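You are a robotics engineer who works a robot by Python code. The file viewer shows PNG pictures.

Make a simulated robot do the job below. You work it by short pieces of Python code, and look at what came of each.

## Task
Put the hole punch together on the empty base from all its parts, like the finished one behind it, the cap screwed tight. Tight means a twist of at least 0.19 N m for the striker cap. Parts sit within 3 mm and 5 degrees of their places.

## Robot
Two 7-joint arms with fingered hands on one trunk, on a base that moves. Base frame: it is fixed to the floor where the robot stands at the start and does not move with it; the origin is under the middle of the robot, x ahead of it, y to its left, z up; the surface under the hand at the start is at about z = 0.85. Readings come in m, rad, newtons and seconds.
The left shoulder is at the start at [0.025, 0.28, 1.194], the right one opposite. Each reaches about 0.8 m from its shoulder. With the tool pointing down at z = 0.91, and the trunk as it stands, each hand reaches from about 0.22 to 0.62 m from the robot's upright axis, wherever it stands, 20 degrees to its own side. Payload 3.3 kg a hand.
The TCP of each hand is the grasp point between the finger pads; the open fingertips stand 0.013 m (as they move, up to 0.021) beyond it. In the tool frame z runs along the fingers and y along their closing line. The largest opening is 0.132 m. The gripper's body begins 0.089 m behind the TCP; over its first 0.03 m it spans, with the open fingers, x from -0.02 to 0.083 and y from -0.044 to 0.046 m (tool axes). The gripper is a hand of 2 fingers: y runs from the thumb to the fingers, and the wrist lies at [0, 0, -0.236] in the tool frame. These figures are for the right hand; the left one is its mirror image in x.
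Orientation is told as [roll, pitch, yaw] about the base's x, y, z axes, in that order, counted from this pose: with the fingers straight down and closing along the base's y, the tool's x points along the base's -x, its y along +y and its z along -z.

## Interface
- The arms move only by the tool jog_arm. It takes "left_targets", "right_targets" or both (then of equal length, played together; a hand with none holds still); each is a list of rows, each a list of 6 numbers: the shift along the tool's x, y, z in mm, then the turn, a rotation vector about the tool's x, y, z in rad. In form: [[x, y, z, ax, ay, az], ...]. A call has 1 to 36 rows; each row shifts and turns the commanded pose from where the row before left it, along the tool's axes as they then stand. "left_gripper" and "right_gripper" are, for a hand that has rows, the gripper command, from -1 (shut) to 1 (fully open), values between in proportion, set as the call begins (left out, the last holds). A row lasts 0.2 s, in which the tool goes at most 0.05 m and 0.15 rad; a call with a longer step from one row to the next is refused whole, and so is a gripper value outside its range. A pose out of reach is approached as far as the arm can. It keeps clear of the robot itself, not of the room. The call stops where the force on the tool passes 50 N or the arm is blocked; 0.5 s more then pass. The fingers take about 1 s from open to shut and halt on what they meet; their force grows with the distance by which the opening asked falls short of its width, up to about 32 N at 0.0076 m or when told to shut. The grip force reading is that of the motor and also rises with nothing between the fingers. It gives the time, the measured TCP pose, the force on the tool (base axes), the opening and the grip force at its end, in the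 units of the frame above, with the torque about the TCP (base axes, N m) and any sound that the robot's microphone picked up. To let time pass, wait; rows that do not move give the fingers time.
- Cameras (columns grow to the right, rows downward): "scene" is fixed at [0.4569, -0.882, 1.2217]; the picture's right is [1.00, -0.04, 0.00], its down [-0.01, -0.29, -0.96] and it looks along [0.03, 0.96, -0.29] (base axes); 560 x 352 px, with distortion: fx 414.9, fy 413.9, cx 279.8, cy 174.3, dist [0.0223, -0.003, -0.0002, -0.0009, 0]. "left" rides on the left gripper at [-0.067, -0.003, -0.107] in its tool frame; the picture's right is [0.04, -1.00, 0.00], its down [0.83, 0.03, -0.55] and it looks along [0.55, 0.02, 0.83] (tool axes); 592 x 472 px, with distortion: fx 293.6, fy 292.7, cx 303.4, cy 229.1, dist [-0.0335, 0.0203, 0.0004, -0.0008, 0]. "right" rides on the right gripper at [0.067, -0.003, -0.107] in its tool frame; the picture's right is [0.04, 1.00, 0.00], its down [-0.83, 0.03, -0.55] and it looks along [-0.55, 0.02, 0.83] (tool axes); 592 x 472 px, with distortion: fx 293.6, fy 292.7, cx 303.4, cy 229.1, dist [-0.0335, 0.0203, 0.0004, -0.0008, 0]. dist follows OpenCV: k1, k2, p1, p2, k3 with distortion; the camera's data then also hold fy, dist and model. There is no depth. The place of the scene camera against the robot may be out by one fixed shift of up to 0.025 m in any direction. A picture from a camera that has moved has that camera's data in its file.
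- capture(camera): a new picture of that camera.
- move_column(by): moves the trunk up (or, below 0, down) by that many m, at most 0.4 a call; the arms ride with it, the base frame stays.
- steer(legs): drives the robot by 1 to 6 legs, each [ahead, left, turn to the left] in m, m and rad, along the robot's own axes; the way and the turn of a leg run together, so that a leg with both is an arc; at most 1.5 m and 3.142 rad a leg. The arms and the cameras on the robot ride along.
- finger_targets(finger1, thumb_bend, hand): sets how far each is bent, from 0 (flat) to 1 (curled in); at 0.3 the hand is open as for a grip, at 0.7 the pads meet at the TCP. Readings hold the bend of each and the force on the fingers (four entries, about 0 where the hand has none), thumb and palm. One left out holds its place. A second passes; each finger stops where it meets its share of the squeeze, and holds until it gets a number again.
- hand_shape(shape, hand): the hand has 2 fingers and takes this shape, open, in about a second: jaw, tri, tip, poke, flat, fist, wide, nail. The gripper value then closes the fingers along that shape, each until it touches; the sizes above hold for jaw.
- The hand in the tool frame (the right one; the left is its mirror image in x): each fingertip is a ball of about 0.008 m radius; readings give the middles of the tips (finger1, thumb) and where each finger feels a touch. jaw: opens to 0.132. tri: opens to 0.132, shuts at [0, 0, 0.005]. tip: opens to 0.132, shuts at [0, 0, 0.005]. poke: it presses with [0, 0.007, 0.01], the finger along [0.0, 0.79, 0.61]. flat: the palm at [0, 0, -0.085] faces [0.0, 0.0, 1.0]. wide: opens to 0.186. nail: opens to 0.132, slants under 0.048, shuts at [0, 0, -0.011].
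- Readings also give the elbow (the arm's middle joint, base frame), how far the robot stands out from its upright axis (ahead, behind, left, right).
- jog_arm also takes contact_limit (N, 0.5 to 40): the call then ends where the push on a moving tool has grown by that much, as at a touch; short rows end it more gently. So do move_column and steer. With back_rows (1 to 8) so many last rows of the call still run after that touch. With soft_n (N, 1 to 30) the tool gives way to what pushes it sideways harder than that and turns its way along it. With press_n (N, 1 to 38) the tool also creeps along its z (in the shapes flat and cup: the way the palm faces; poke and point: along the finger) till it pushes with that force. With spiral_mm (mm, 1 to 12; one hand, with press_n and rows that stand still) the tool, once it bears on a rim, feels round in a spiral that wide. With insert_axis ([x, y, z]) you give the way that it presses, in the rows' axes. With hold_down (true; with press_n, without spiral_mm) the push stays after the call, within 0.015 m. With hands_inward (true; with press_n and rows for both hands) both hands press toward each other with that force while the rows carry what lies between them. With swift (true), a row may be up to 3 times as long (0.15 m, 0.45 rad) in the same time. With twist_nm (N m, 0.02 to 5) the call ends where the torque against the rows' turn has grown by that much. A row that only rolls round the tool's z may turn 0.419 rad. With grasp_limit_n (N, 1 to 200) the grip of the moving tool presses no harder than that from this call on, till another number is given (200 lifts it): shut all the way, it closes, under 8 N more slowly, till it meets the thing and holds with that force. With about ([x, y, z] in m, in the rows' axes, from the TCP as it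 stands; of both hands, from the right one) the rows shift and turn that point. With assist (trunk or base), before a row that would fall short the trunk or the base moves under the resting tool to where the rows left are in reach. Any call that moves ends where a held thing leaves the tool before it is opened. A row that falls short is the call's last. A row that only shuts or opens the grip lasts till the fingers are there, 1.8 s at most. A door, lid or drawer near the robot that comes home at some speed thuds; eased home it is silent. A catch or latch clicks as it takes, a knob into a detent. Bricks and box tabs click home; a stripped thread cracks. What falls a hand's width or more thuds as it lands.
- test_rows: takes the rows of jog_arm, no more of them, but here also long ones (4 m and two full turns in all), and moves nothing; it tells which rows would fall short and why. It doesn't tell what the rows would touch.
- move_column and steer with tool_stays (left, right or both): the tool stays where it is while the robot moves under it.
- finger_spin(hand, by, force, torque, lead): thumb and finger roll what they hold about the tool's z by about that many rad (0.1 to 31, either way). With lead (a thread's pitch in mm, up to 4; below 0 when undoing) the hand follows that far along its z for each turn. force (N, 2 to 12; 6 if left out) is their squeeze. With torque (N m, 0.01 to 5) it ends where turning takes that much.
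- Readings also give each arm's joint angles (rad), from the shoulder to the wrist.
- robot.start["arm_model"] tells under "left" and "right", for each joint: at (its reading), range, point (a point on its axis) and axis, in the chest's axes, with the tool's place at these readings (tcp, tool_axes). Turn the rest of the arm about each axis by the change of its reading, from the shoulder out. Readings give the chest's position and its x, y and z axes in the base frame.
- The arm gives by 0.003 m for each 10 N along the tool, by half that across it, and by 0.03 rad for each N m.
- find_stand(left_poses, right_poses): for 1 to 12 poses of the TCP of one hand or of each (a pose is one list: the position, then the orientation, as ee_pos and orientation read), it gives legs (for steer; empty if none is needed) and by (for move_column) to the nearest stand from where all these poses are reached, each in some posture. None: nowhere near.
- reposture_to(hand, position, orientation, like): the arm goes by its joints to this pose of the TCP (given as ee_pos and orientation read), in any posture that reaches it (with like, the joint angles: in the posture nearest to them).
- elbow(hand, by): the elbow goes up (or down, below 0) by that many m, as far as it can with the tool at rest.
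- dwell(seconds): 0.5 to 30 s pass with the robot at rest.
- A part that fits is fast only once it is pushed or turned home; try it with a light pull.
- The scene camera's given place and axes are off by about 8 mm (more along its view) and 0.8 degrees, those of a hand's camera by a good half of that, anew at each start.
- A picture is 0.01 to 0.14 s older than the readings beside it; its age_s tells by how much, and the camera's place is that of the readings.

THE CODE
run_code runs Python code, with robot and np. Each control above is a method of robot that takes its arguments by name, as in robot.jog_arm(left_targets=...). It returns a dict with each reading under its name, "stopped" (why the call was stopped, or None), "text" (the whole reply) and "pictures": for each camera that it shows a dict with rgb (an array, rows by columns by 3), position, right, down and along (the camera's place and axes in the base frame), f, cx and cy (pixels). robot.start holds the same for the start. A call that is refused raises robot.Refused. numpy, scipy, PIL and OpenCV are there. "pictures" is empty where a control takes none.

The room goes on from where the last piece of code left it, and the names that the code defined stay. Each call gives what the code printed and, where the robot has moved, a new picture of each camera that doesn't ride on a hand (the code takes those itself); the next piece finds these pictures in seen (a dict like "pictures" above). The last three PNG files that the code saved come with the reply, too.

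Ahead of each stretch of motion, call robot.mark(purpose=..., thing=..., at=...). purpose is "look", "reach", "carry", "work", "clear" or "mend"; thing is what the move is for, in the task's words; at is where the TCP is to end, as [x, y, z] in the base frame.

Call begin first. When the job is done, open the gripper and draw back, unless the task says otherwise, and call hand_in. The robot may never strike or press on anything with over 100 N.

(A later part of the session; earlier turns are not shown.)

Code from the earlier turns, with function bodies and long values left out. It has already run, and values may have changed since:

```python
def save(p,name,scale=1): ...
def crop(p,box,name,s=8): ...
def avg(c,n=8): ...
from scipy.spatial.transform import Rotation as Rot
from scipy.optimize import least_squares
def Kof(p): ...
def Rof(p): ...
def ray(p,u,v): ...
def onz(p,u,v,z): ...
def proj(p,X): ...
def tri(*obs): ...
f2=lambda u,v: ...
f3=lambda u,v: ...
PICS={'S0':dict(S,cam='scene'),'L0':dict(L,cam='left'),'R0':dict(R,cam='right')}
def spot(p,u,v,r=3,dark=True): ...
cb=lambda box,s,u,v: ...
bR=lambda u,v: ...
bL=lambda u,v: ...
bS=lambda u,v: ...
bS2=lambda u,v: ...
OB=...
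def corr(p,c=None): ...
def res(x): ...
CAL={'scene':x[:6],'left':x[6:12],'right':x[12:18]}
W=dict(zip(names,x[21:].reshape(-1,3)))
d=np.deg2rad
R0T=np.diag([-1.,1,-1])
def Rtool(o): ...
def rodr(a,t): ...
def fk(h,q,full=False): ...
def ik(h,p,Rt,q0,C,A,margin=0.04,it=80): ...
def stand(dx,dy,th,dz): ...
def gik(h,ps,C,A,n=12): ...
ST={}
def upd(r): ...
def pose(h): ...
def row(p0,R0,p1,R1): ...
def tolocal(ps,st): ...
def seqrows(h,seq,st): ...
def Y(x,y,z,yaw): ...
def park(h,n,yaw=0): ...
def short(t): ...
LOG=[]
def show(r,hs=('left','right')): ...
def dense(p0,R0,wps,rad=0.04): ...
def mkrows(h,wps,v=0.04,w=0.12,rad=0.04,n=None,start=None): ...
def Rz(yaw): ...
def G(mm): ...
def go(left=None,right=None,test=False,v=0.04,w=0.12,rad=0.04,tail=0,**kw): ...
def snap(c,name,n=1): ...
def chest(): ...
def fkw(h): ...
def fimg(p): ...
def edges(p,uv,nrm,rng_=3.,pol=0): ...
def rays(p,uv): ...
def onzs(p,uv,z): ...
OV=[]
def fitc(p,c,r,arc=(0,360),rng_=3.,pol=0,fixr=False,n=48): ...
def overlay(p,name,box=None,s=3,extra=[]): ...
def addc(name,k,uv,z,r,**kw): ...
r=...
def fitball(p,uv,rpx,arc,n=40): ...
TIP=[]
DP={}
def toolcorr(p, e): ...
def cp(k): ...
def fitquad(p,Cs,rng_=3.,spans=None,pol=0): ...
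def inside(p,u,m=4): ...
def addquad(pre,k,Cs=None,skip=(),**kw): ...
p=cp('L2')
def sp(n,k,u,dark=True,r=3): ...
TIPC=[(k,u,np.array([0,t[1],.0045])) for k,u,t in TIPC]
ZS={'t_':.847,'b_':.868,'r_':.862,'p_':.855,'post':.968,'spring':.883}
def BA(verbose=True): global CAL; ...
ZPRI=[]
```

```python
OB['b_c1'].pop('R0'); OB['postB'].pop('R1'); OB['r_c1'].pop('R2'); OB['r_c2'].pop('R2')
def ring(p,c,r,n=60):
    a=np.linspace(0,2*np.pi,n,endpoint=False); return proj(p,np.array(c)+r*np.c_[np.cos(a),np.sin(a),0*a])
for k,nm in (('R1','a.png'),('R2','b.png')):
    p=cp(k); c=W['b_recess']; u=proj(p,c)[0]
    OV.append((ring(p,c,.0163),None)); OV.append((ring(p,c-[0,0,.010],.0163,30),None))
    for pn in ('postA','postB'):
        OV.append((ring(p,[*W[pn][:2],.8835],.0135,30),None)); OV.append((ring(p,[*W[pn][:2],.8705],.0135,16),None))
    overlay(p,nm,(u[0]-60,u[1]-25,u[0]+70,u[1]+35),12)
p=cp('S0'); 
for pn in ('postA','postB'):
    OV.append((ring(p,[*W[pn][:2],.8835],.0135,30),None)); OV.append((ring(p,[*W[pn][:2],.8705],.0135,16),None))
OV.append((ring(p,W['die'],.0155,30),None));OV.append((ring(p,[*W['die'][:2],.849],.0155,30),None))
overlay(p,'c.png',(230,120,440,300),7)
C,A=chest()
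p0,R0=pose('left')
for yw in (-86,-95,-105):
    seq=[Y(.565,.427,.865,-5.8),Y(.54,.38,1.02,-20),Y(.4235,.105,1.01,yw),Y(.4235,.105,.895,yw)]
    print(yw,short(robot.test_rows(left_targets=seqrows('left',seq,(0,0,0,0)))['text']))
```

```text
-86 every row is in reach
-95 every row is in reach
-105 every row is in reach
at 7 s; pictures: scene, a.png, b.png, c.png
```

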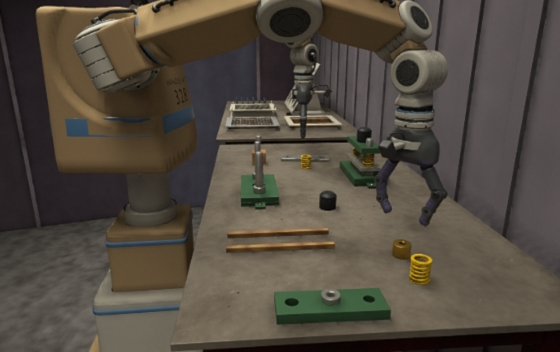

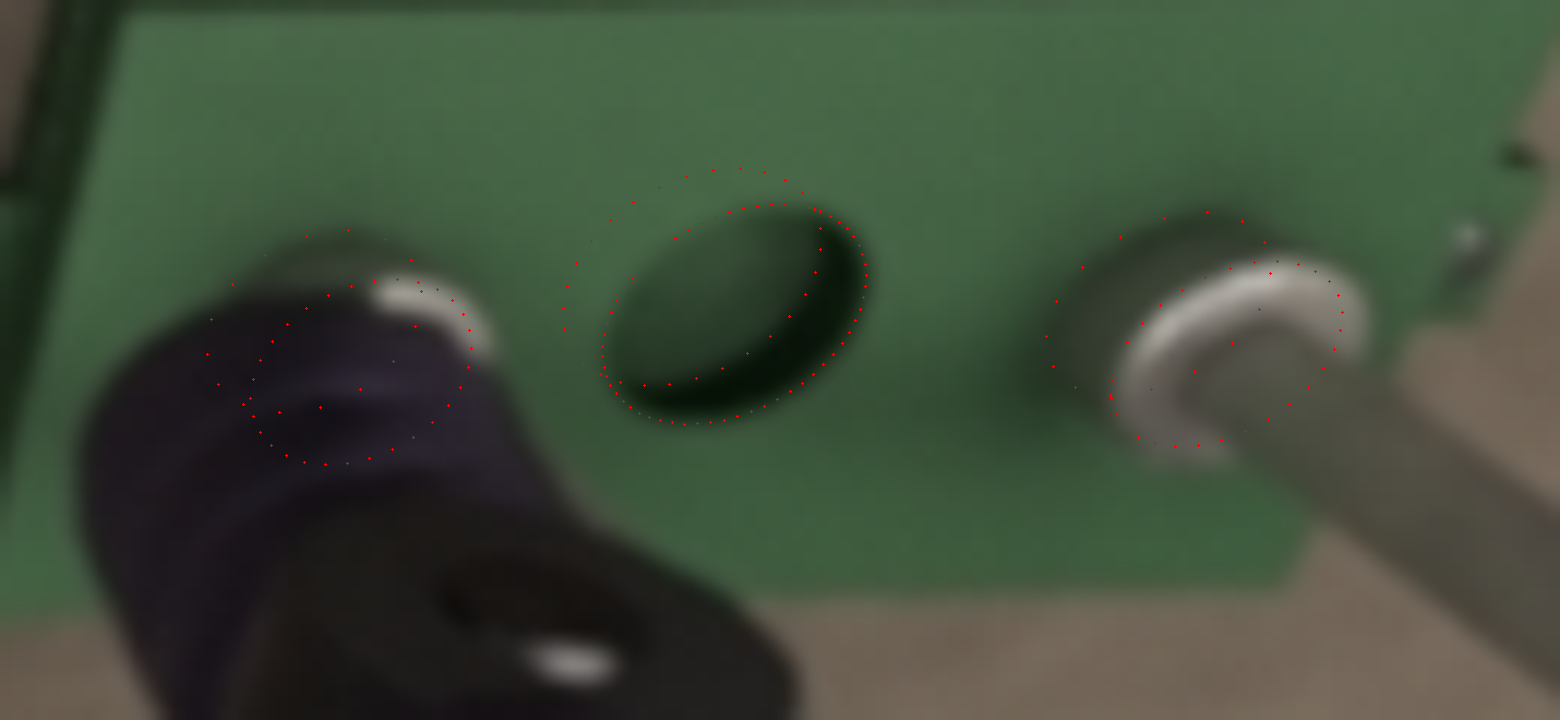

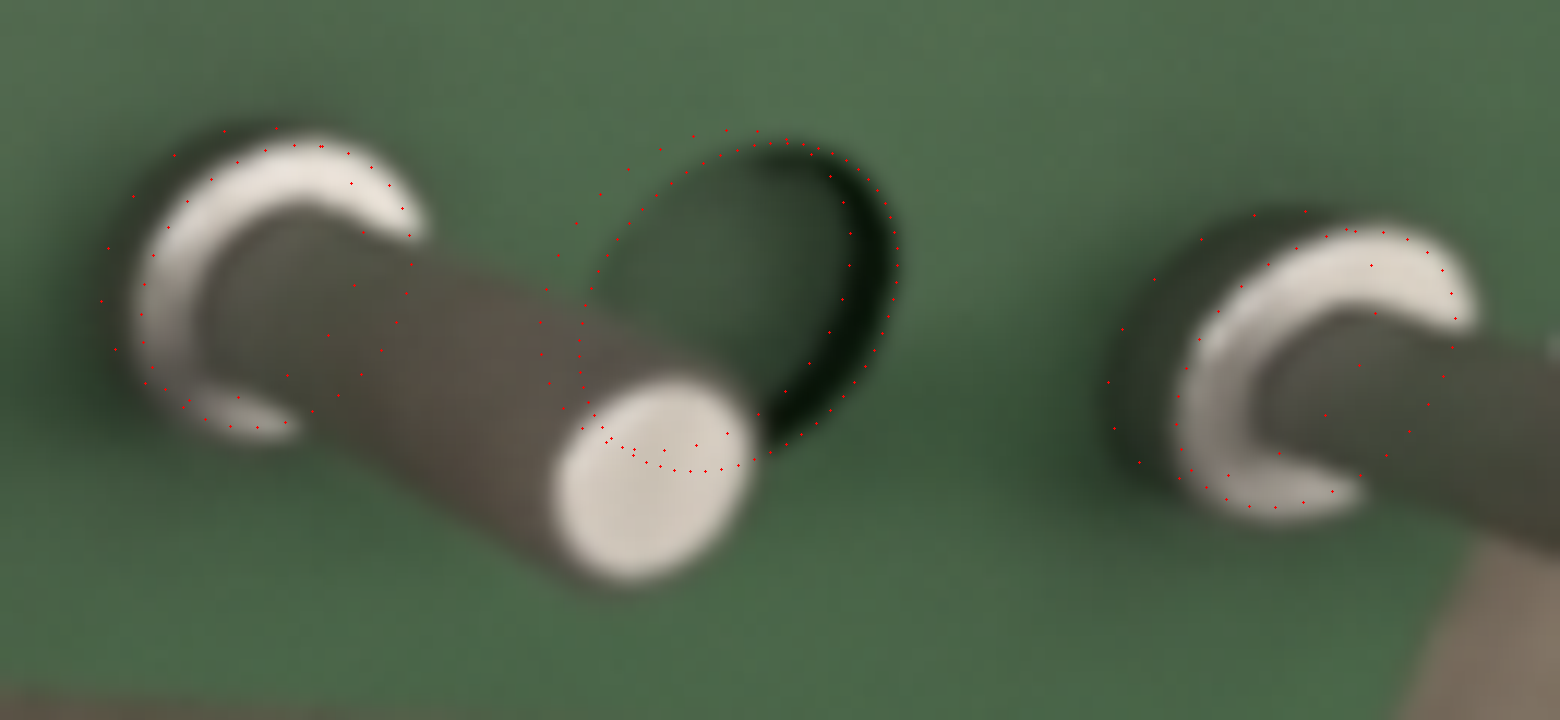

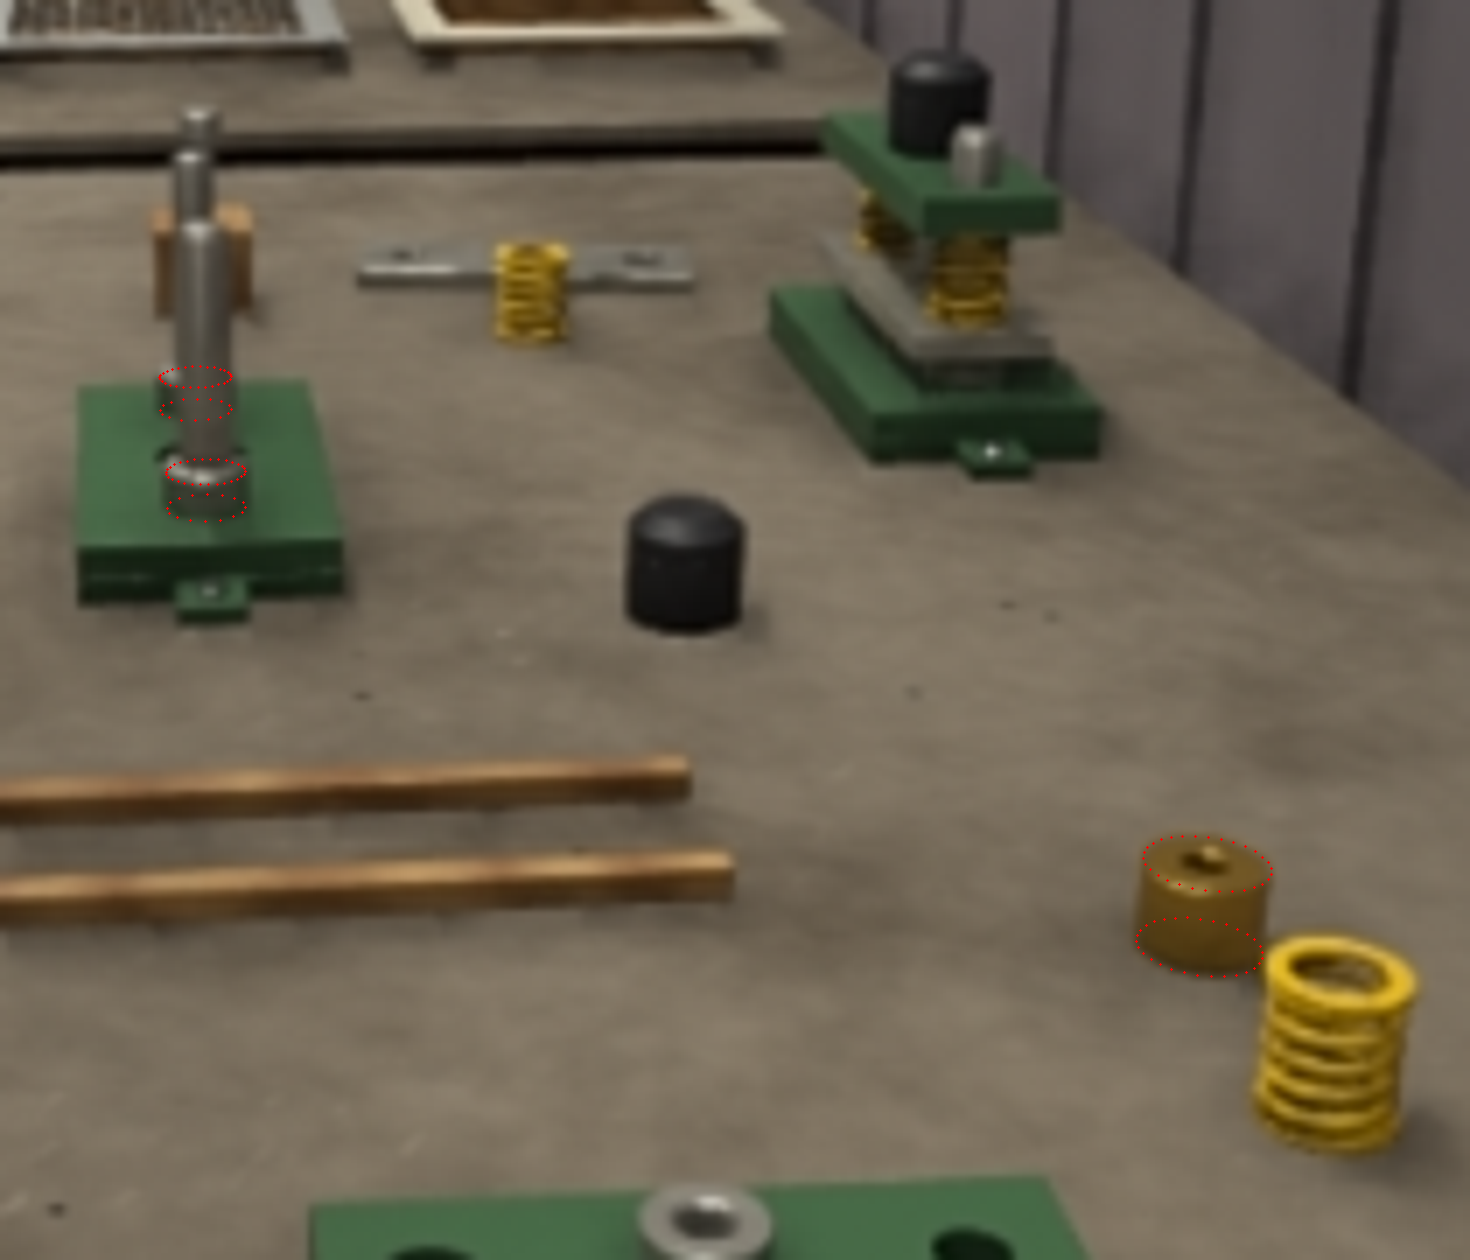

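```python
def adopt(k):
    """take the picture-refined TCP pose as the present one"""
    p=PICS[k]; h=p['cam']; e=DP[k]; ST[h+'_ee_pos']=list(p['tcp'][0]+e[:3])
    ST[h+'_orientation']=list(Rot.from_matrix(Rot.from_rotvec(e[3:]).as_matrix()@p['tcp'][1]@R0T).as_euler('xyz'))
def grip(h,val,n=1,**kw):
    r=upd(robot.jog_arm(**{h+'_targets':[[0]*6]*n,h+'_gripper':val},**kw)); LOG.append(r); show(r,(h,)); print(' tips',r[h+'_fingertips'],r[h+'_finger forces']); return r
adopt('R3')
tg=[W['die'][0],W['die'][1],.872]
robot.mark(purpose='reach',thing='die',at=tg)
r=go(right=[(tg,40)],v=.025)
r=grip('right',-1,grasp_limit_n=18)
save(snap('right','R4',3),'a.png',2)
```

```text
t=9.3 stopped=None
 right p=[0.6868, -0.2285, 0.8726] o=[0.17, 0.06, 40.16] F=[0.8, -0.1, -0.6] M=[0.0, -0.01, 0.03] open=0.0561 ff=0.1
 right joints allow a turn about the tool's z of: [3.316, -3.142]
t=11.1 stopped=None
 right p=[0.6871, -0.2295, 0.8701] o=[0.17, 0.06, 40.16] F=[-0.5, 0.8, 0.1] M=[0.01, -0.01, 0.0] open=0.0274 ff=18.4
 left_mean force: [0.12, -0.04, 0.01]
 right_mean force: [0.0, -0.23, 0.13]
 right_touch: [[0.0008, 0.0166, 0.0053], [-0.0021, -0.0147, 0.0042]]
 right joints allow a turn about the tool's z of: [3.316, -3.142]
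 tips [[0.0001, 0.0208, 0.0051], [0.0002, -0.0198, 0.0042]] [15.4, 0.1, 0.0, 0.0, 15.4, 0.0]
at 11 s; pictures: scene, a.png
```

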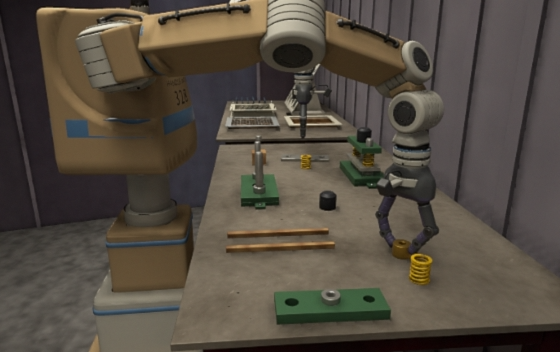

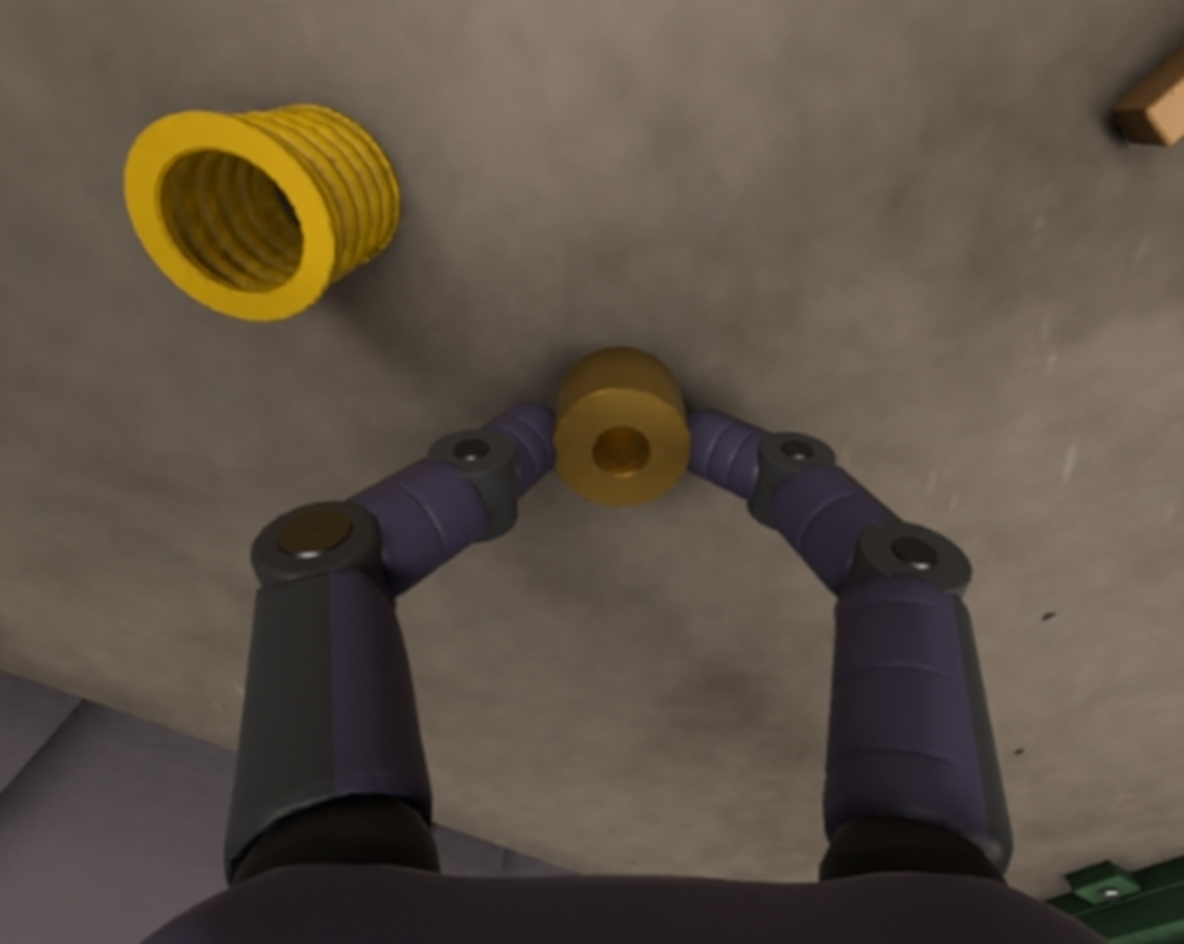

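```python
CMD={'right':(np.array(tg),Rz(40)),'left':None}
def setpose(h,p,R_):
    ST[h+'_ee_pos']=list(p); ST[h+'_orientation']=list(Rot.from_matrix(R_@R0T).as_euler('xyz'))
RAW={}
def upd(r):
    for k,v in r.items():
        if k not in('pictures','text'): ST[k]=v; RAW[k]=v
    for h in CMD:
        if CMD[h] is not None: setpose(h,*CMD[h])
    return r
def adopt(k):
    p=PICS[k]; h=p['cam']; e=DP[k]; CMD[h]=(p['tcp'][0]+e[:3],Rot.from_rotvec(e[3:]).as_matrix()@p['tcp'][1]); setpose(h,*CMD[h])
def go(left=None,right=None,test=False,v=0.04,w=0.12,rad=0.04,tail=0,**kw):
    W_={h:wp for h,wp in (('left',left),('right',right)) if wp is not None}
    W_={h:[(q[0],Rz(q[1]) if np.isscalar(q[1]) else q[1]) for q in wp] for h,wp in W_.items()}
    rd=lambda h: rad[h] if isinstance(rad,dict) else rad
    n=max(len(mkrows(h,wp,v,w,rd(h))) for h,wp in W_.items())
    a={h+'_targets':mkrows(h,wp,v,w,rd(h),n)+[[0]*6]*tail for h,wp in W_.items()}
    t=robot.test_rows(**a)['text']
    if test or 'every row is in reach' not in t:
        print(n,'rows;',short(t)); return None
    r=robot.jog_arm(**a,**kw)
    for h,wp in W_.items(): CMD[h]=None if (r['stopped'] or 'press_n' in kw or 'soft_n' in kw) else (np.array(wp[-1][0],float),wp[-1][1])
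    upd(r); LOG.append(r); show(r,tuple(W_)); return r
adopt('L3'); upd(LOG[-1])
def reg(k):
    p=PICS[k]; DP[k]=np.zeros(6)
def held(k,X):
    """a world point seen in picture k, in that hand's tool frame"""
    p=PICS[k]; e=DP.get(k,np.zeros(6)); return (Rot.from_rotvec(e[3:]).as_matrix()@p['tcp'][1]).T@(np.array(X)-p['tcp'][0]-e[:3])
def tcp_of(k):
    p=PICS[k]; e=DP.get(k,np.zeros(6)); return p['tcp'][0]+e[:3],Rot.from_rotvec(e[3:]).as_matrix()@p['tcp'][1]
addc('spring1','R4',f2(232,217),.886,.016,pol=(-1,-1,2),arc=(170,400))
c,r_,e,u=fitc(cp('R4'),onz(cp('R4'),*f2(621,451),.8725),.0064,pol=1); print(c,r_*2,e)
c2,r2,e,u=fitc(cp('R4'),c,.0155,pol=(-1,-1,1),arc=(-50,130)); print(c2,r2*2,e)
DIE_T=held('R4',c); print('die top in tool',DIE_T); DIE_UV=proj(cp('R4'),c)[0]
overlay(cp('R4'),'b.png',(240,150,380,280),7)
rc=W['b_recess']
robot.mark(purpose='carry',thing='die',at=[rc[0],rc[1],.8835])
r=go(right=[([.68,-.222,.97],40),([.50,.0,1.025],47),([rc[0],rc[1],1.025],49),([rc[0],rc[1],.915],49)],rad=[.05,.08,.03])
if r: save(snap('right','R5',3),'a.png',2)
```

```text
spring1 R4 [ 0.6912 -0.3086  0.886 ] dia 31.4 err 0.06
[ 0.6871 -0.2279  0.8725] 0.012977152808569368 0.12439613180621412
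[ 0.687  -0.2279  0.8725] 0.030986523055907465 0.1568939847477975
die top in tool [-0.001   0.0012 -0.0024]
t=15.8 stopped=None
 right p=[0.4228, 0.1061, 0.9145] o=[-0.4, 0.06, 49.05] F=[-0.1, -0.2, -1.7] M=[0.01, -0.03, 0.02] open=0.0271 ff=17.9
 right_touch: [[-0.0003, 0.0166, 0.0049], [-0.0001, -0.0143, 0.0039]]
 right joints allow a turn about the tool's z of: [1.745, -1.222]
at 16 s; pictures: scene, b.png, a.png
```

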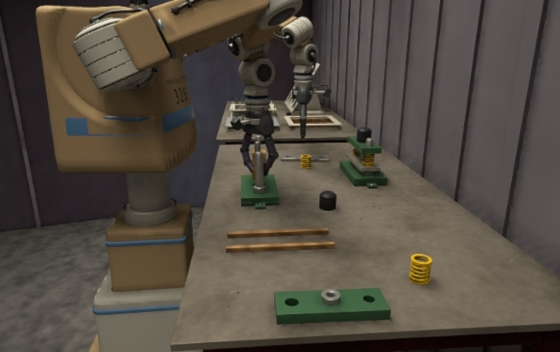

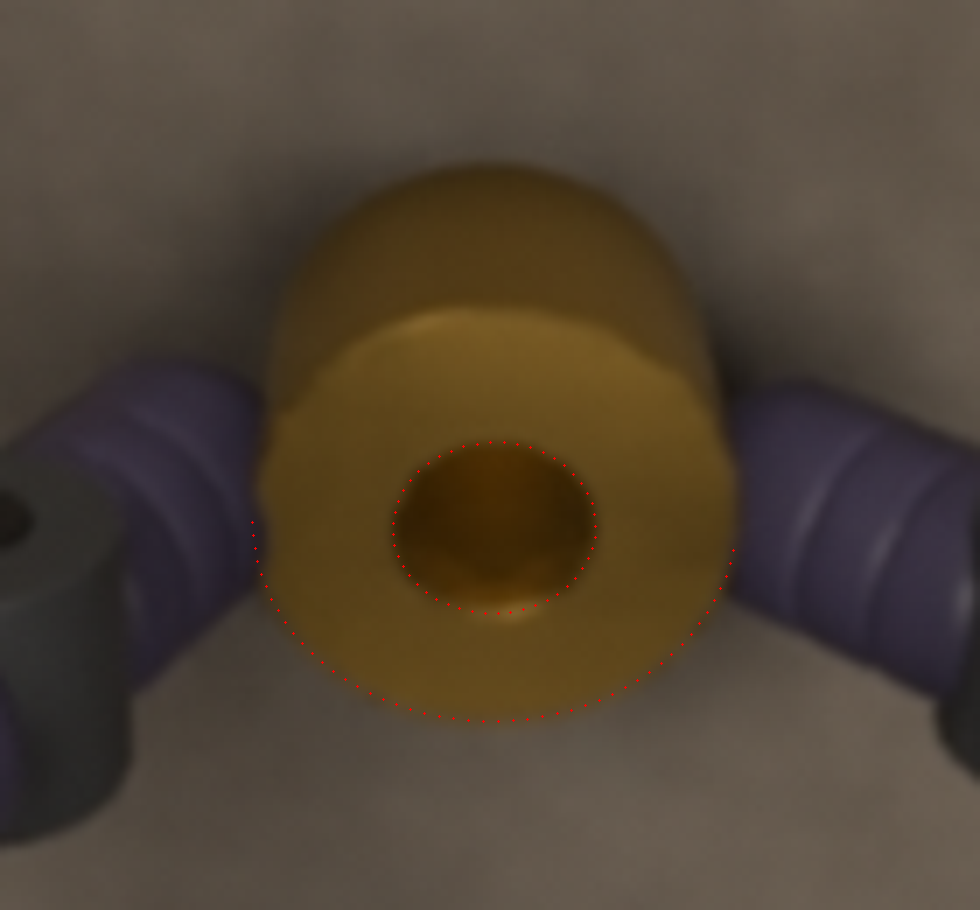

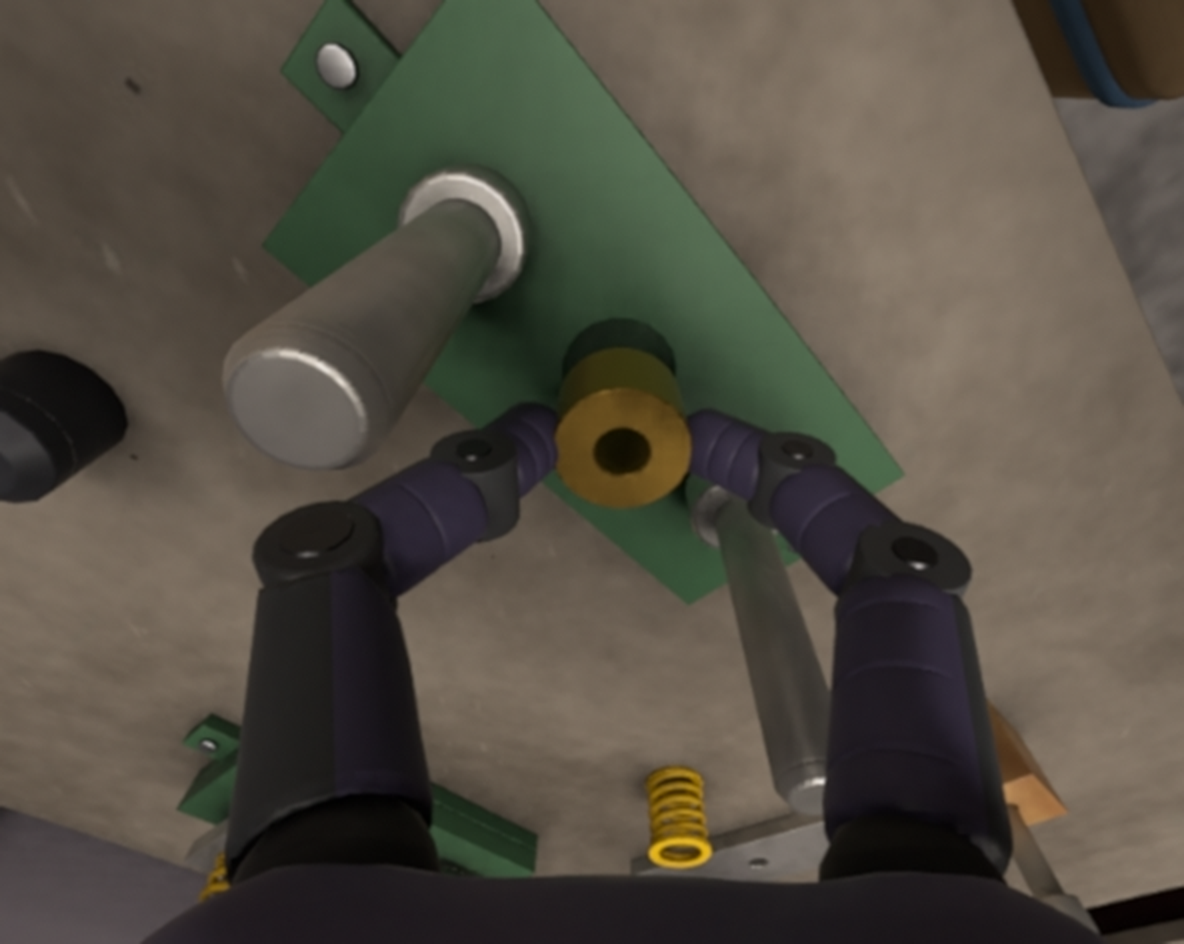

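```python
MT={}
for h,ks in (('right',['R0','R1','R2','R3','R4']),('left',['L0','L2','L3'])):
    t=np.mean([PICS[k]['tcp'][1].T@(PICS[k]['position']-PICS[k]['tcp'][0]) for k in ks],0)
    Rm=Rot.from_matrix([PICS[k]['tcp'][1].T@Rof(PICS[k]) for k in ks]).mean().as_matrix(); MT[h]=(t,Rm); print(h,t)
def remount(p):
    t,Rm=MT[p['cam']]; p['position']=p['tcp'][0]+p['tcp'][1]@t; p['right'],p['down'],p['along']=(p['tcp'][1]@Rm).T
def snap(c,name,n=3):
    p=avg(c,n); p['cam']=c
    if c!='scene':
        p['tcp']=pose(c); p['tips']=ST[c+'_fingertips']; p['raw']=(RAW[c+'_ee_pos'],RAW[c+'_orientation']); remount(p)
    PICS[name]=p; return p
remount(PICS['R5'])
k='R5'
addquad('b_',k,rng_=5,spans=[[(.45,.94)],[(.02,.06),(.21,.27),(.75,.95)],[(.05,.25),(.85,.96)],[(.05,.85)]],skip=(1,))
addc('postA',k,f2(298,405),ZS['post'],.0073,arc=(20,170),rng_=5)
addc('b_recess',k,None,0,.0163,arc=(150,310),pol=1,rng_=4)
sp('t_sp2',k,(133,86),r=6)
addc('screwA',k,f2(336,65),.858,.0035,pol=-1)
overlay(cp(k),'a.png',(50,0,470,420),3)
```

```text
right [ 0.0672 -0.0032 -0.1065]
left [-0.0662 -0.0009 -0.1079]
b_ R5 sides [179.8  88.5 180.1  91. ] [0.4238 0.1069 0.8705]
postA R5 [0.4277 0.0513 0.9694] dia 14.4 err 0.24
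b_recess R5 [0.4238 0.1065 0.8704] dia 33.0 err 0.09
screwA R5 [0.4301 0.0048 0.858 ] dia 8.5 err 0.08
at 16 s; pictures: a.png
```

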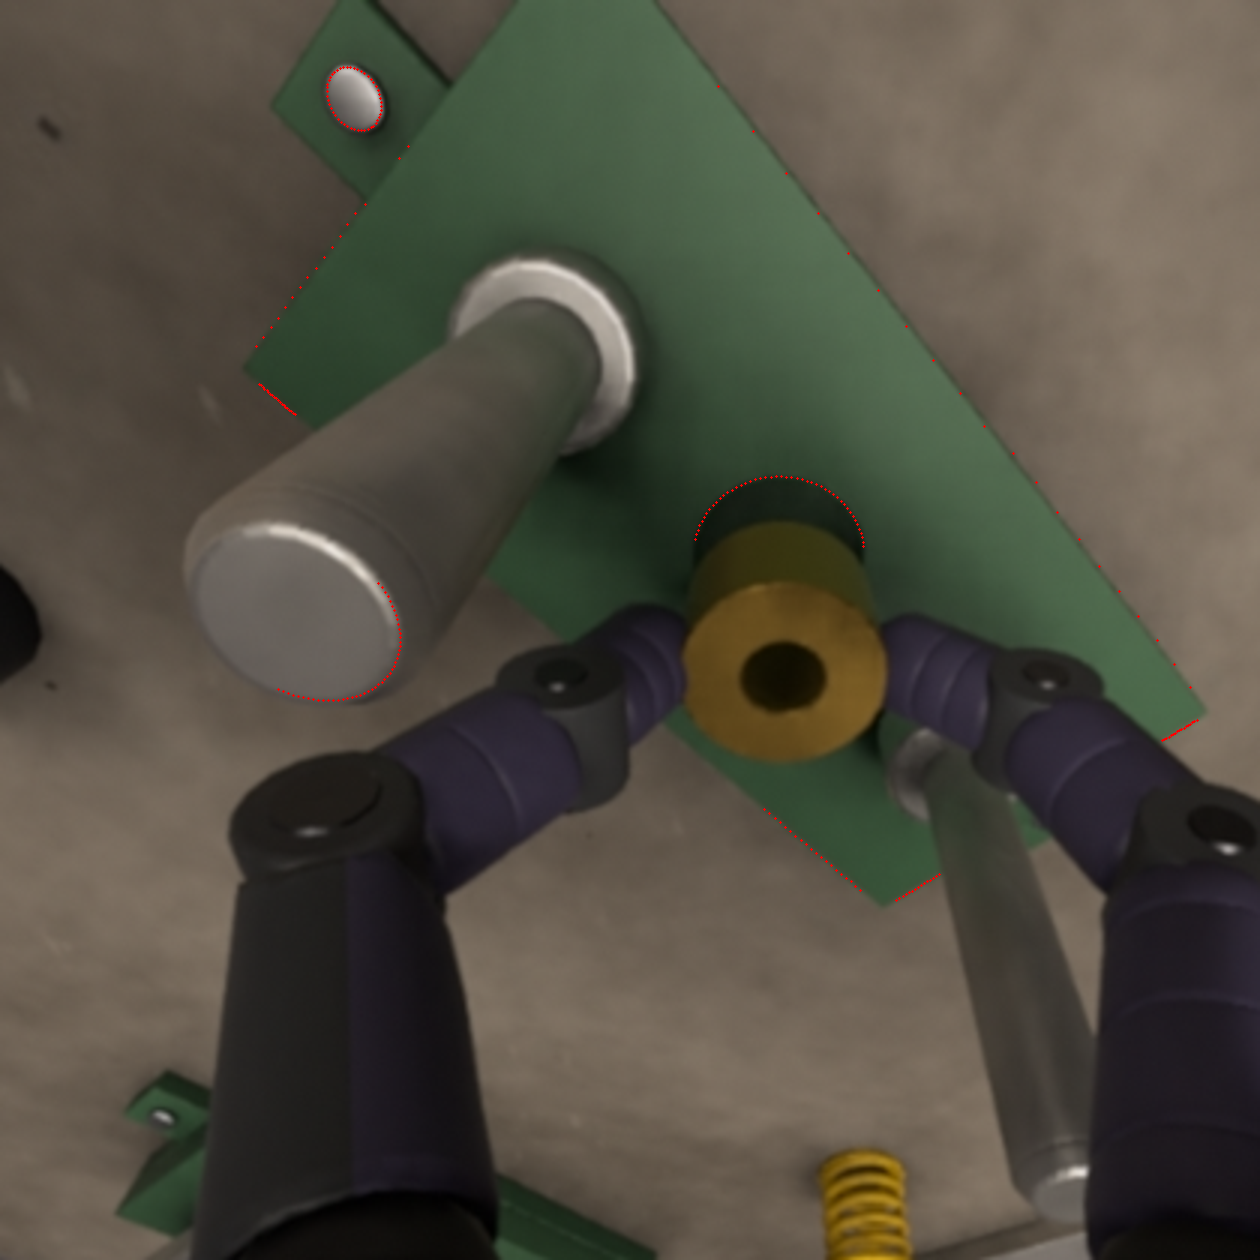

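```python
for h,ks in (('right',['R0','R1','R2','R3','R4']),('left',['L0','L2','L3'])):
    for k in ks: print(k,PICS[k]['tcp'][1].T@(PICS[k]['position']-PICS[k]['tcp'][0]),(Rot.from_matrix(MT[h][1]).inv()*Rot.from_matrix(PICS[k]['tcp'][1].T@Rof(PICS[k]))).as_rotvec())
for i in range(3):
    r=robot.capture(camera='right'); print(r['pictures']['right']['position'],r['pictures']['right']['along'])
print(r['text'],r['taken'],RAW['right_ee_pos'],RAW['left_ee_pos'],robot.capture(camera='left')['pictures']['left']['position'])
for r in LOG:
    C=np.array(r['chest position']);A=np.array(r['chest axes']).T
    print(r['t'],r['left_ee_pos'],r['left_orientation'],C,fk('left',r['left_joint angles'])[0],r['robot x, y, heading'])
```

```text
R0 [ 0.068  -0.0026 -0.1066] [ 0.0002 -0.      0.0004]
R1 [ 0.0679 -0.0041 -0.1067] [-0.0019  0.0006  0.0019]
R2 [ 0.0665 -0.0042 -0.1048] [ 0.0019  0.0016 -0.0018]
R3 [ 0.0676 -0.0025 -0.1064] [-0.0005 -0.0001 -0.0011]
R4 [ 0.0662 -0.0024 -0.1079] [ 0.0003 -0.002   0.0006]
L0 [-0.0666 -0.0004 -0.1071] [-0.0018 -0.0021  0.0017]
L2 [-0.0673 -0.0008 -0.1081] [ 0.002   0.0003 -0.001 ]
L3 [-0.0648 -0.0015 -0.1086] [-0.0002  0.0018 -0.0007]
[0.3801 0.0518 1.0206] [ 0.3496  0.4293 -0.8327]
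[0.3801 0.0518 1.0206] [ 0.3496  0.4293 -0.8327]
[0.3801 0.0518 1.0206] [ 0.3496  0.4293 -0.8327]
taken  [0.4228, 0.1061, 0.9145] [0.558, 0.4328, 0.9458] [0.6223 0.4249 1.0536]
1.9 [0.3892, 0.1243, 1.2144] [0.001, 0.001, 0.002] [ 0.0094 -0.0008  1.1929] [0.3755 0.1271 0.0339] [-0.0024, -0.0005, -0.002]
7.4 [0.5594, 0.4312, 0.9446] [-0.001, -0.004, -0.101] [0.161  0.0798 1.1932] [ 0.4336  0.3141 -0.2317] [0.1498, 0.0759, 0.092]
9.3 [0.5593, 0.4316, 0.9447] [-0.001, -0.004, -0.101] [0.1623 0.0796 1.1918] [ 0.4333  0.3145 -0.2296] [0.1498, 0.0759, 0.092]
11.1 [0.5594, 0.4315, 0.9447] [-0.001, -0.004, -0.101] [0.1625 0.0795 1.1918] [ 0.4333  0.3145 -0.2296] [0.1498, 0.0759, 0.092]
15.8 [0.558, 0.4328, 0.9458] [-0.001, -0.004, -0.101] [0.16   0.0808 1.1926] [ 0.4334  0.3142 -0.2333] [0.1498, 0.0759, 0.092]
at 16 s; pictures: none, as the robot has not moved
```

```python
MT['right']=(np.array([.067,-.003,-.107]),MT['right'][1]); MT['left']=(np.array([-.067,-.003,-.107]),MT['left'][1])
def fuse(p,tp,tR):
    t,Rm=MT[p['cam']]; R2_=Rof(p)@Rm.T; p2=p['position']-R2_@t
    p['tcp']=((np.array(tp)+p2)/2,Rot.from_matrix([tR,R2_]).mean().as_matrix()); remount(p)
for k in ['R0','R1','R2','R3','R4','L0','L2','L3']: fuse(PICS[k],*PICS[k]['tcp'])
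p=robot.capture(camera='right')['pictures']['right']
for key in ('position','right','down','along'): PICS['R5'][key]=p[key]
fuse(PICS['R5'],RAW['right_ee_pos'],Rtool(RAW['right_orientation']))
def snap(c,name,n=2):
    p=avg(c,n); p['cam']=c
    if c!='scene':
        p['tips']=RAW[c+'_fingertips']; p['cmd']=CMD[c]; fuse(p,RAW[c+'_ee_pos'],Rtool(RAW[c+'_orientation']))
    PICS[name]=p; return p
OB['die']['R4']=tuple(DIE_UV)
addquad('b_','R5',rng_=3,spans=[[(.45,.94)],[(.02,.09),(.45,.52),(.68,.96)],[(.03,.28),(.85,.96)],[(.05,.85)]],skip=(1,),pol=(1,-1,1))
OV.clear()
BA()
for n in ('b_recess','postA','postB','die','spring1','boss','cap','p_mid','pin'): print(n,W[n])
DIE_T=held('R4',onz(cp('R4'),*DIE_UV,W['die'][2])); print(DIE_T)
k='R5'; p=cp(k); t,Rt=tcp_of(k); top=t+Rt@DIE_T
c,r_,e,u=fitc(p,top,.0064,pol=1); print('die top',c,top,r_*2)
c3,r3,e,u=fitc(p,c-[0,0,.023],.0155,arc=(160,300),pol=(-1,0,1),fixr=True); print('die bottom',c3,e)
c4,r4,e,u=fitc(p,W['b_recess'],.0163,arc=(150,310),pol=1); print('recess',c4,r4*2)
print('tcp',t,Rot.from_matrix(Rt@R0T).as_euler('xyz',degrees=True))
overlay(p,'a.png',(240,140,380,280),7)
```

```text
b_ R5 sides [181.6  89.9 181.8  90.2] [0.4226 0.1057 0.8705]
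scene [ 0.0015  0.0144 -0.0035 -0.0114 -0.0162 -0.001 ] +- [0.0021 0.0015 0.002  0.0014 0.0021 0.0027]
left [-0.0007 -0.0031 -0.0005  0.0027 -0.0006  0.0048] +- [0.0005 0.0005 0.0008 0.002  0.002  0.0019]
right [-0.0014 -0.0002 -0.0077  0.0088 -0.0013  0.0032] +- [0.0005 0.0004 0.0009 0.0016 0.0017 0.0018]
{'t_': np.float64(0.8494), 'b_': np.float64(0.871), 'r_': np.float64(0.8651), 'p_': np.float64(0.8586), 'post': np.float64(0.9702), 'spring': np.float64(0.8864)} sd z 0.0009 rms 0.7
S0 rms 0.24 None [('t_cornerR', [-0.1, -1.0])]
L0 rms 0.23 [ 0.0003  0.0005 -0.0002 -0.0001 -0.0005 -0.0007] []
R0 rms 0.18 [ 0.0004 -0.0006  0.0006 -0.0006 -0.0001  0.    ] []
R1 rms 0.20 [-0.0003  0.0002  0.     -0.0006  0.0005  0.0007] []
R2 rms 0.12 [-0.0006  0.0006 -0.0001 -0.0001  0.0009 -0.0001] []
L2 rms 0.16 [-0.0006 -0.0006 -0.0005 -0.0008  0.0002  0.0004] []
R3 rms 0.04 [ 0.0004  0.0001 -0.0004  0.0004 -0.0003 -0.0007] []
L3 rms 0.06 [ 0.0004  0.0006 -0.0003  0.0005  0.     -0.0005] []
R4 rms 0.05 [ 0.      0.0002  0.001  -0.0003  0.0001  0.0004] []
R5 rms 27.96 [ 0.0001 -0.001   0.0001  0.0008  0.0009 -0.0005] [('t_sp2', [-78.2, -69.3]), ('b_c2', [2.9, 4.0])]
('tip', 'R3', np.float64(-0.036)) [ 0.7467 -0.4252]
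('tip', 'R3', np.float64(0.036)) [-0.5206  0.3794]
('tip', 'L3', np.float64(0.048)) [-0.7105  0.6092]
('tip', 'L3', np.float64(-0.049)) [ 1.055  -0.5333]
b_recess [0.422  0.1052 0.8709]
postA [0.4253 0.0503 0.9702]
postB [0.4184 0.1601 0.9702]
die [ 0.6861 -0.2282  0.8727]
spring1 [ 0.6904 -0.3097  0.8864]
boss [ 0.5375 -0.386   0.8748]
cap [0.5838 0.0015 0.8854]
p_mid [0.5642 0.4285 0.8586]
pin [0.4141 0.3853 0.9388]
[ 0.0005  0.0012 -0.0012]
die top [0.4214 0.1048 0.9153] [0.4214 0.1044 0.9153] 0.012877192911053973
die bottom [0.4213 0.1043 0.8923] 0.06673495907705629
recess [0.4219 0.1052 0.8709] 0.0329977443516516
tcp [0.4227 0.104  0.9141] [-0.2511  0.0302 48.9391]
at 16 s; pictures: a.png
```

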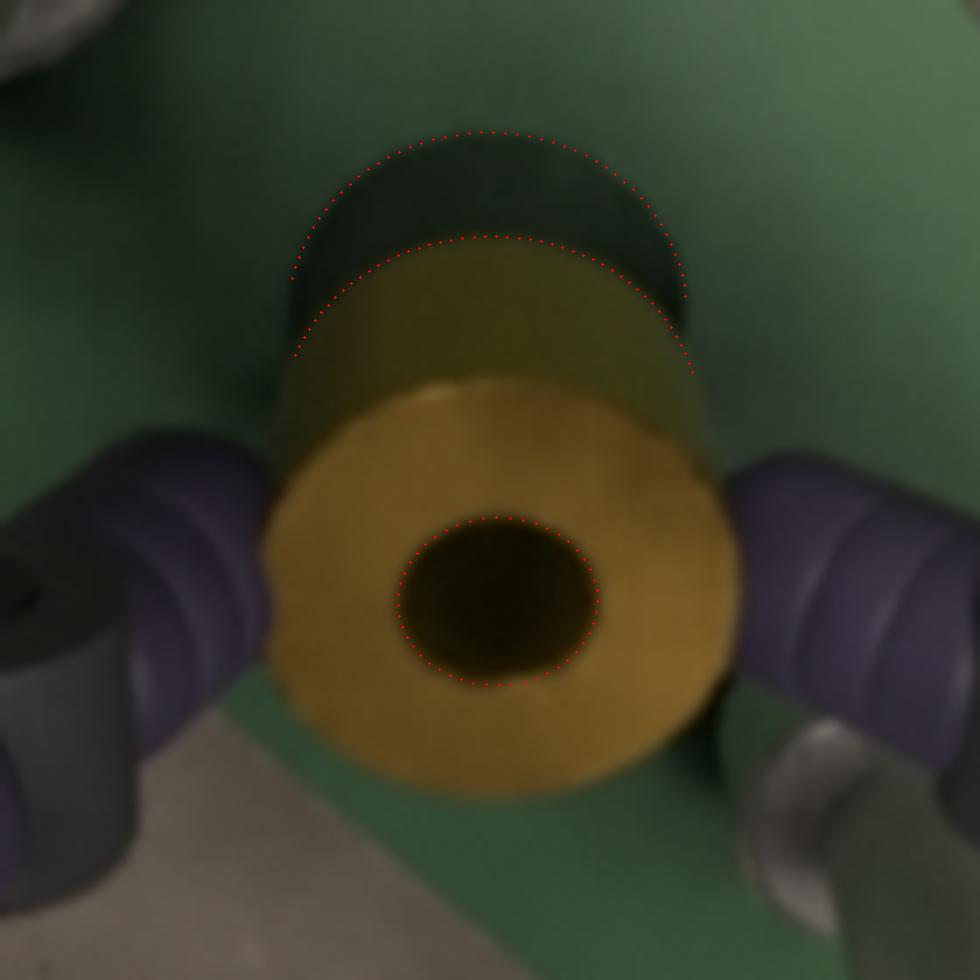

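```python
OB['t_sp1']['R5']=OB['t_sp2'].pop('R5'); OB['b_c2'].pop('R5')
adopt('R5'); t,Rt=pose('right'); dxy=np.r_[(c4-(c+c3)/2)[:2],0]
r=go(right=[(t+dxy+[0,0,-.013],Rt),(t+dxy+[0,0,-.033],Rt)],v=.008,rad=.003,contact_limit=4)
print(r['right_finger forces'],r.get('right_touch'))
save(snap('right','R6'),'a.png',2)
```

```text
t=17.7 stopped=stopped in row 6 (right hand): the force on the tool changed by as much as was asked; the commanded pose now lies on the row's line, as far along as the tool got
 right p=[0.4265, 0.1057, 0.8927] o=[-0.4, -0.06, 48.93] F=[-0.7, 0.0, 0.6] M=[0.02, 0.0, -0.03] open=0.0269 ff=17.9
 right_touch: [[0.0005, 0.0158, 0.0046], [0.0002, -0.0145, 0.0045]]
 right joints allow a turn about the tool's z of: [1.745, -0.698]
 stopped in row 6 (right hand): the force on the tool changed by as much as was asked; the commanded pose now lies on the row's line, as far along as the tool got
[16.8, 0.0, 0.0, 0.0, 17.0, 0.0] [[0.0005, 0.0158, 0.0046], [0.0002, -0.0145, 0.0045]]
at 18 s; pictures: scene, a.png
```

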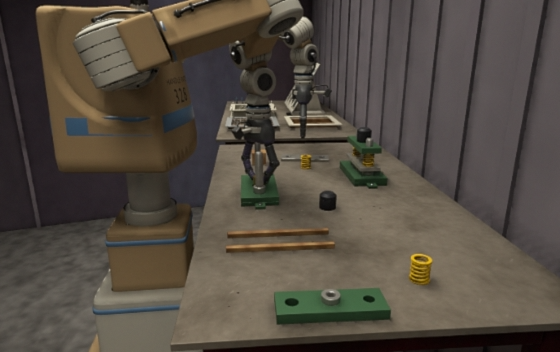

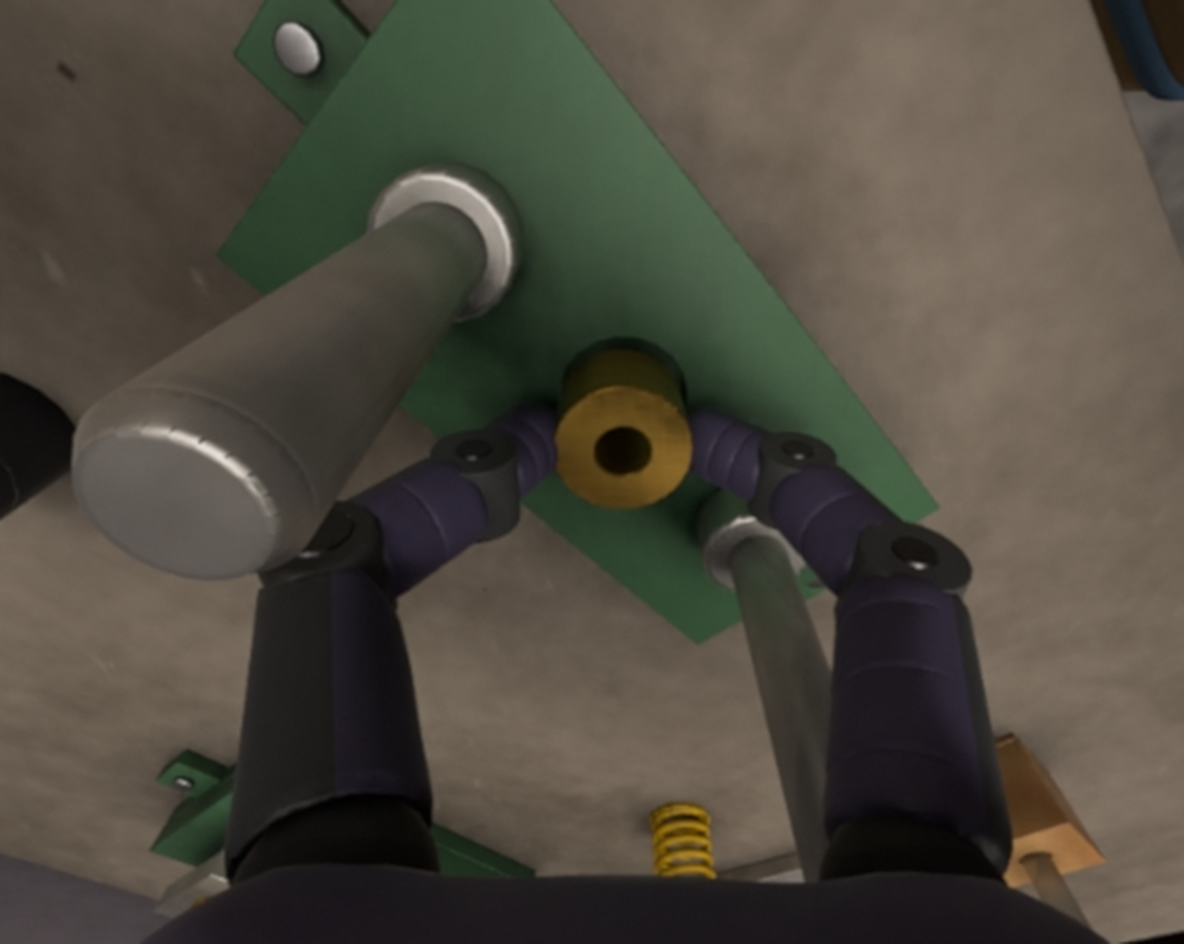

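```python
k='R6'
def locate(k,verbose=True):
    """pose error of one picture from its observations of known points"""
    p=PICS[k]; ns=[n for n in OB if k in OB[n] and len(OB[n])>1]; X=np.array([W[n] for n in ns]); uv=np.array([OB[n][k] for n in ns]); q=corr(p)
    def f(e):
        r=(proj(toolcorr(q,e),X)-uv).ravel()/.35; r=np.sign(r)*np.sqrt(4*np.log1p(r*r/4)); return np.r_[r,e[:3]/.001,e[3:]/.0015]
    s=least_squares(f,np.zeros(6),x_scale=1e-3); DP[k]=s.x; t,Rt=tcp_of(k)
    if verbose: print(k,'tcp',t,Rot.from_matrix(Rt@R0T).as_euler('xyz',degrees=True),'dp',s.x,dict(zip(ns,(proj(toolcorr(q,s.x),X)-uv).round(1).tolist())))
addquad('b_',k,rng_=4,spans=[[(.45,.94)],[(.02,.07),(.42,.5),(.68,.96)],[(.03,.2),(.87,.96)],[(.1,.85)]],skip=(1,2),pol=(1,-1,1))
addc('b_recess',k,None,0,.0165,arc=(165,290),pol=1,rng_=4,fixr=True)
sp('t_sp1',k,(67,71),r=6); addc('screwA',k,f2(297,48),.858,.0042,pol=-1)
addc('postA',k,f2(178,497),ZS['post'],.0073,arc=(20,170),rng_=5)
OV.clear(); locate(k)
p=cp(k); t,Rt=tcp_of(k); top=t+Rt@DIE_T
c,r_,e,u=fitc(p,top,.0064,pol=1); print('die top',c,top,r_*2)
c3,r3,e,u=fitc(p,c-[0,0,.023],.0155,arc=(160,300),pol=(-1,0,1),fixr=True); print('die bottom',c3,e)
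c4,r4,e,u=fitc(p,W['b_recess'],.0165,arc=(165,290),pol=1,fixr=True); print('recess',c4,r4*2)
overlay(p,'a.png',(240,140,380,280),7)
for r in LOG[-2:]:
    C=np.array(r['chest position']);A=np.array(r['chest axes']).T
    print(r['t'],r['right_ee_pos'],C,A[2],C+A@fk('right',r['right_joint angles'])[0],r['right_joint angles'],r['robot x, y, heading'])
```

```text
b_ R6 sides [179.   89.5 178.8  89.7] [0.4221 0.1046 0.871 ]
b_recess R6 [0.4223 0.1047 0.8709] dia 33.0 err 0.09
screwA R6 [0.4288 0.0031 0.858 ] dia 8.6 err 0.10
postA R6 [0.4257 0.0496 0.9702] dia 15.4 err 0.18
R6 tcp [0.4246 0.1059 0.8931] [-0.5487  0.0285 48.8993] dp [-0.0007  0.0006  0.0003 -0.0019 -0.0022 -0.0005] {'t_sp1': [-1.9, 0.3], 'screwA': [-0.4, -0.5], 'b_c3': [-0.3, 0.2], 'b_c4': [0.7, 0.3], 'b_recess': [-0.7, 0.0], 'postA': [0.4, -0.1]}
die top [0.4231 0.1067 0.8942] [0.4234 0.1063 0.8942] 0.013044278806582234
die bottom [0.4237 0.1066 0.8712] 0.09411389334828724
recess [0.4217 0.1054 0.8709] 0.033
15.8 [0.4228, 0.1061, 0.9145] [0.16   0.0808 1.1926] [-0.0297 -0.0015  0.9996] [0.42   0.1037 0.9148] [2.004, -0.218, -1.862, 1.817, -1.112, 0.291, 1.281] [0.1498, 0.0759, 0.092]
17.7 [0.4265, 0.1057, 0.8927] [0.16   0.0808 1.1926] [-0.0297 -0.0015  0.9996] [0.4227 0.1056 0.894 ] [1.953, -0.237, -1.904, 1.789, -1.096, 0.244, 1.265] [0.1498, 0.0759, 0.092]
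at 18 s; pictures: a.png
```

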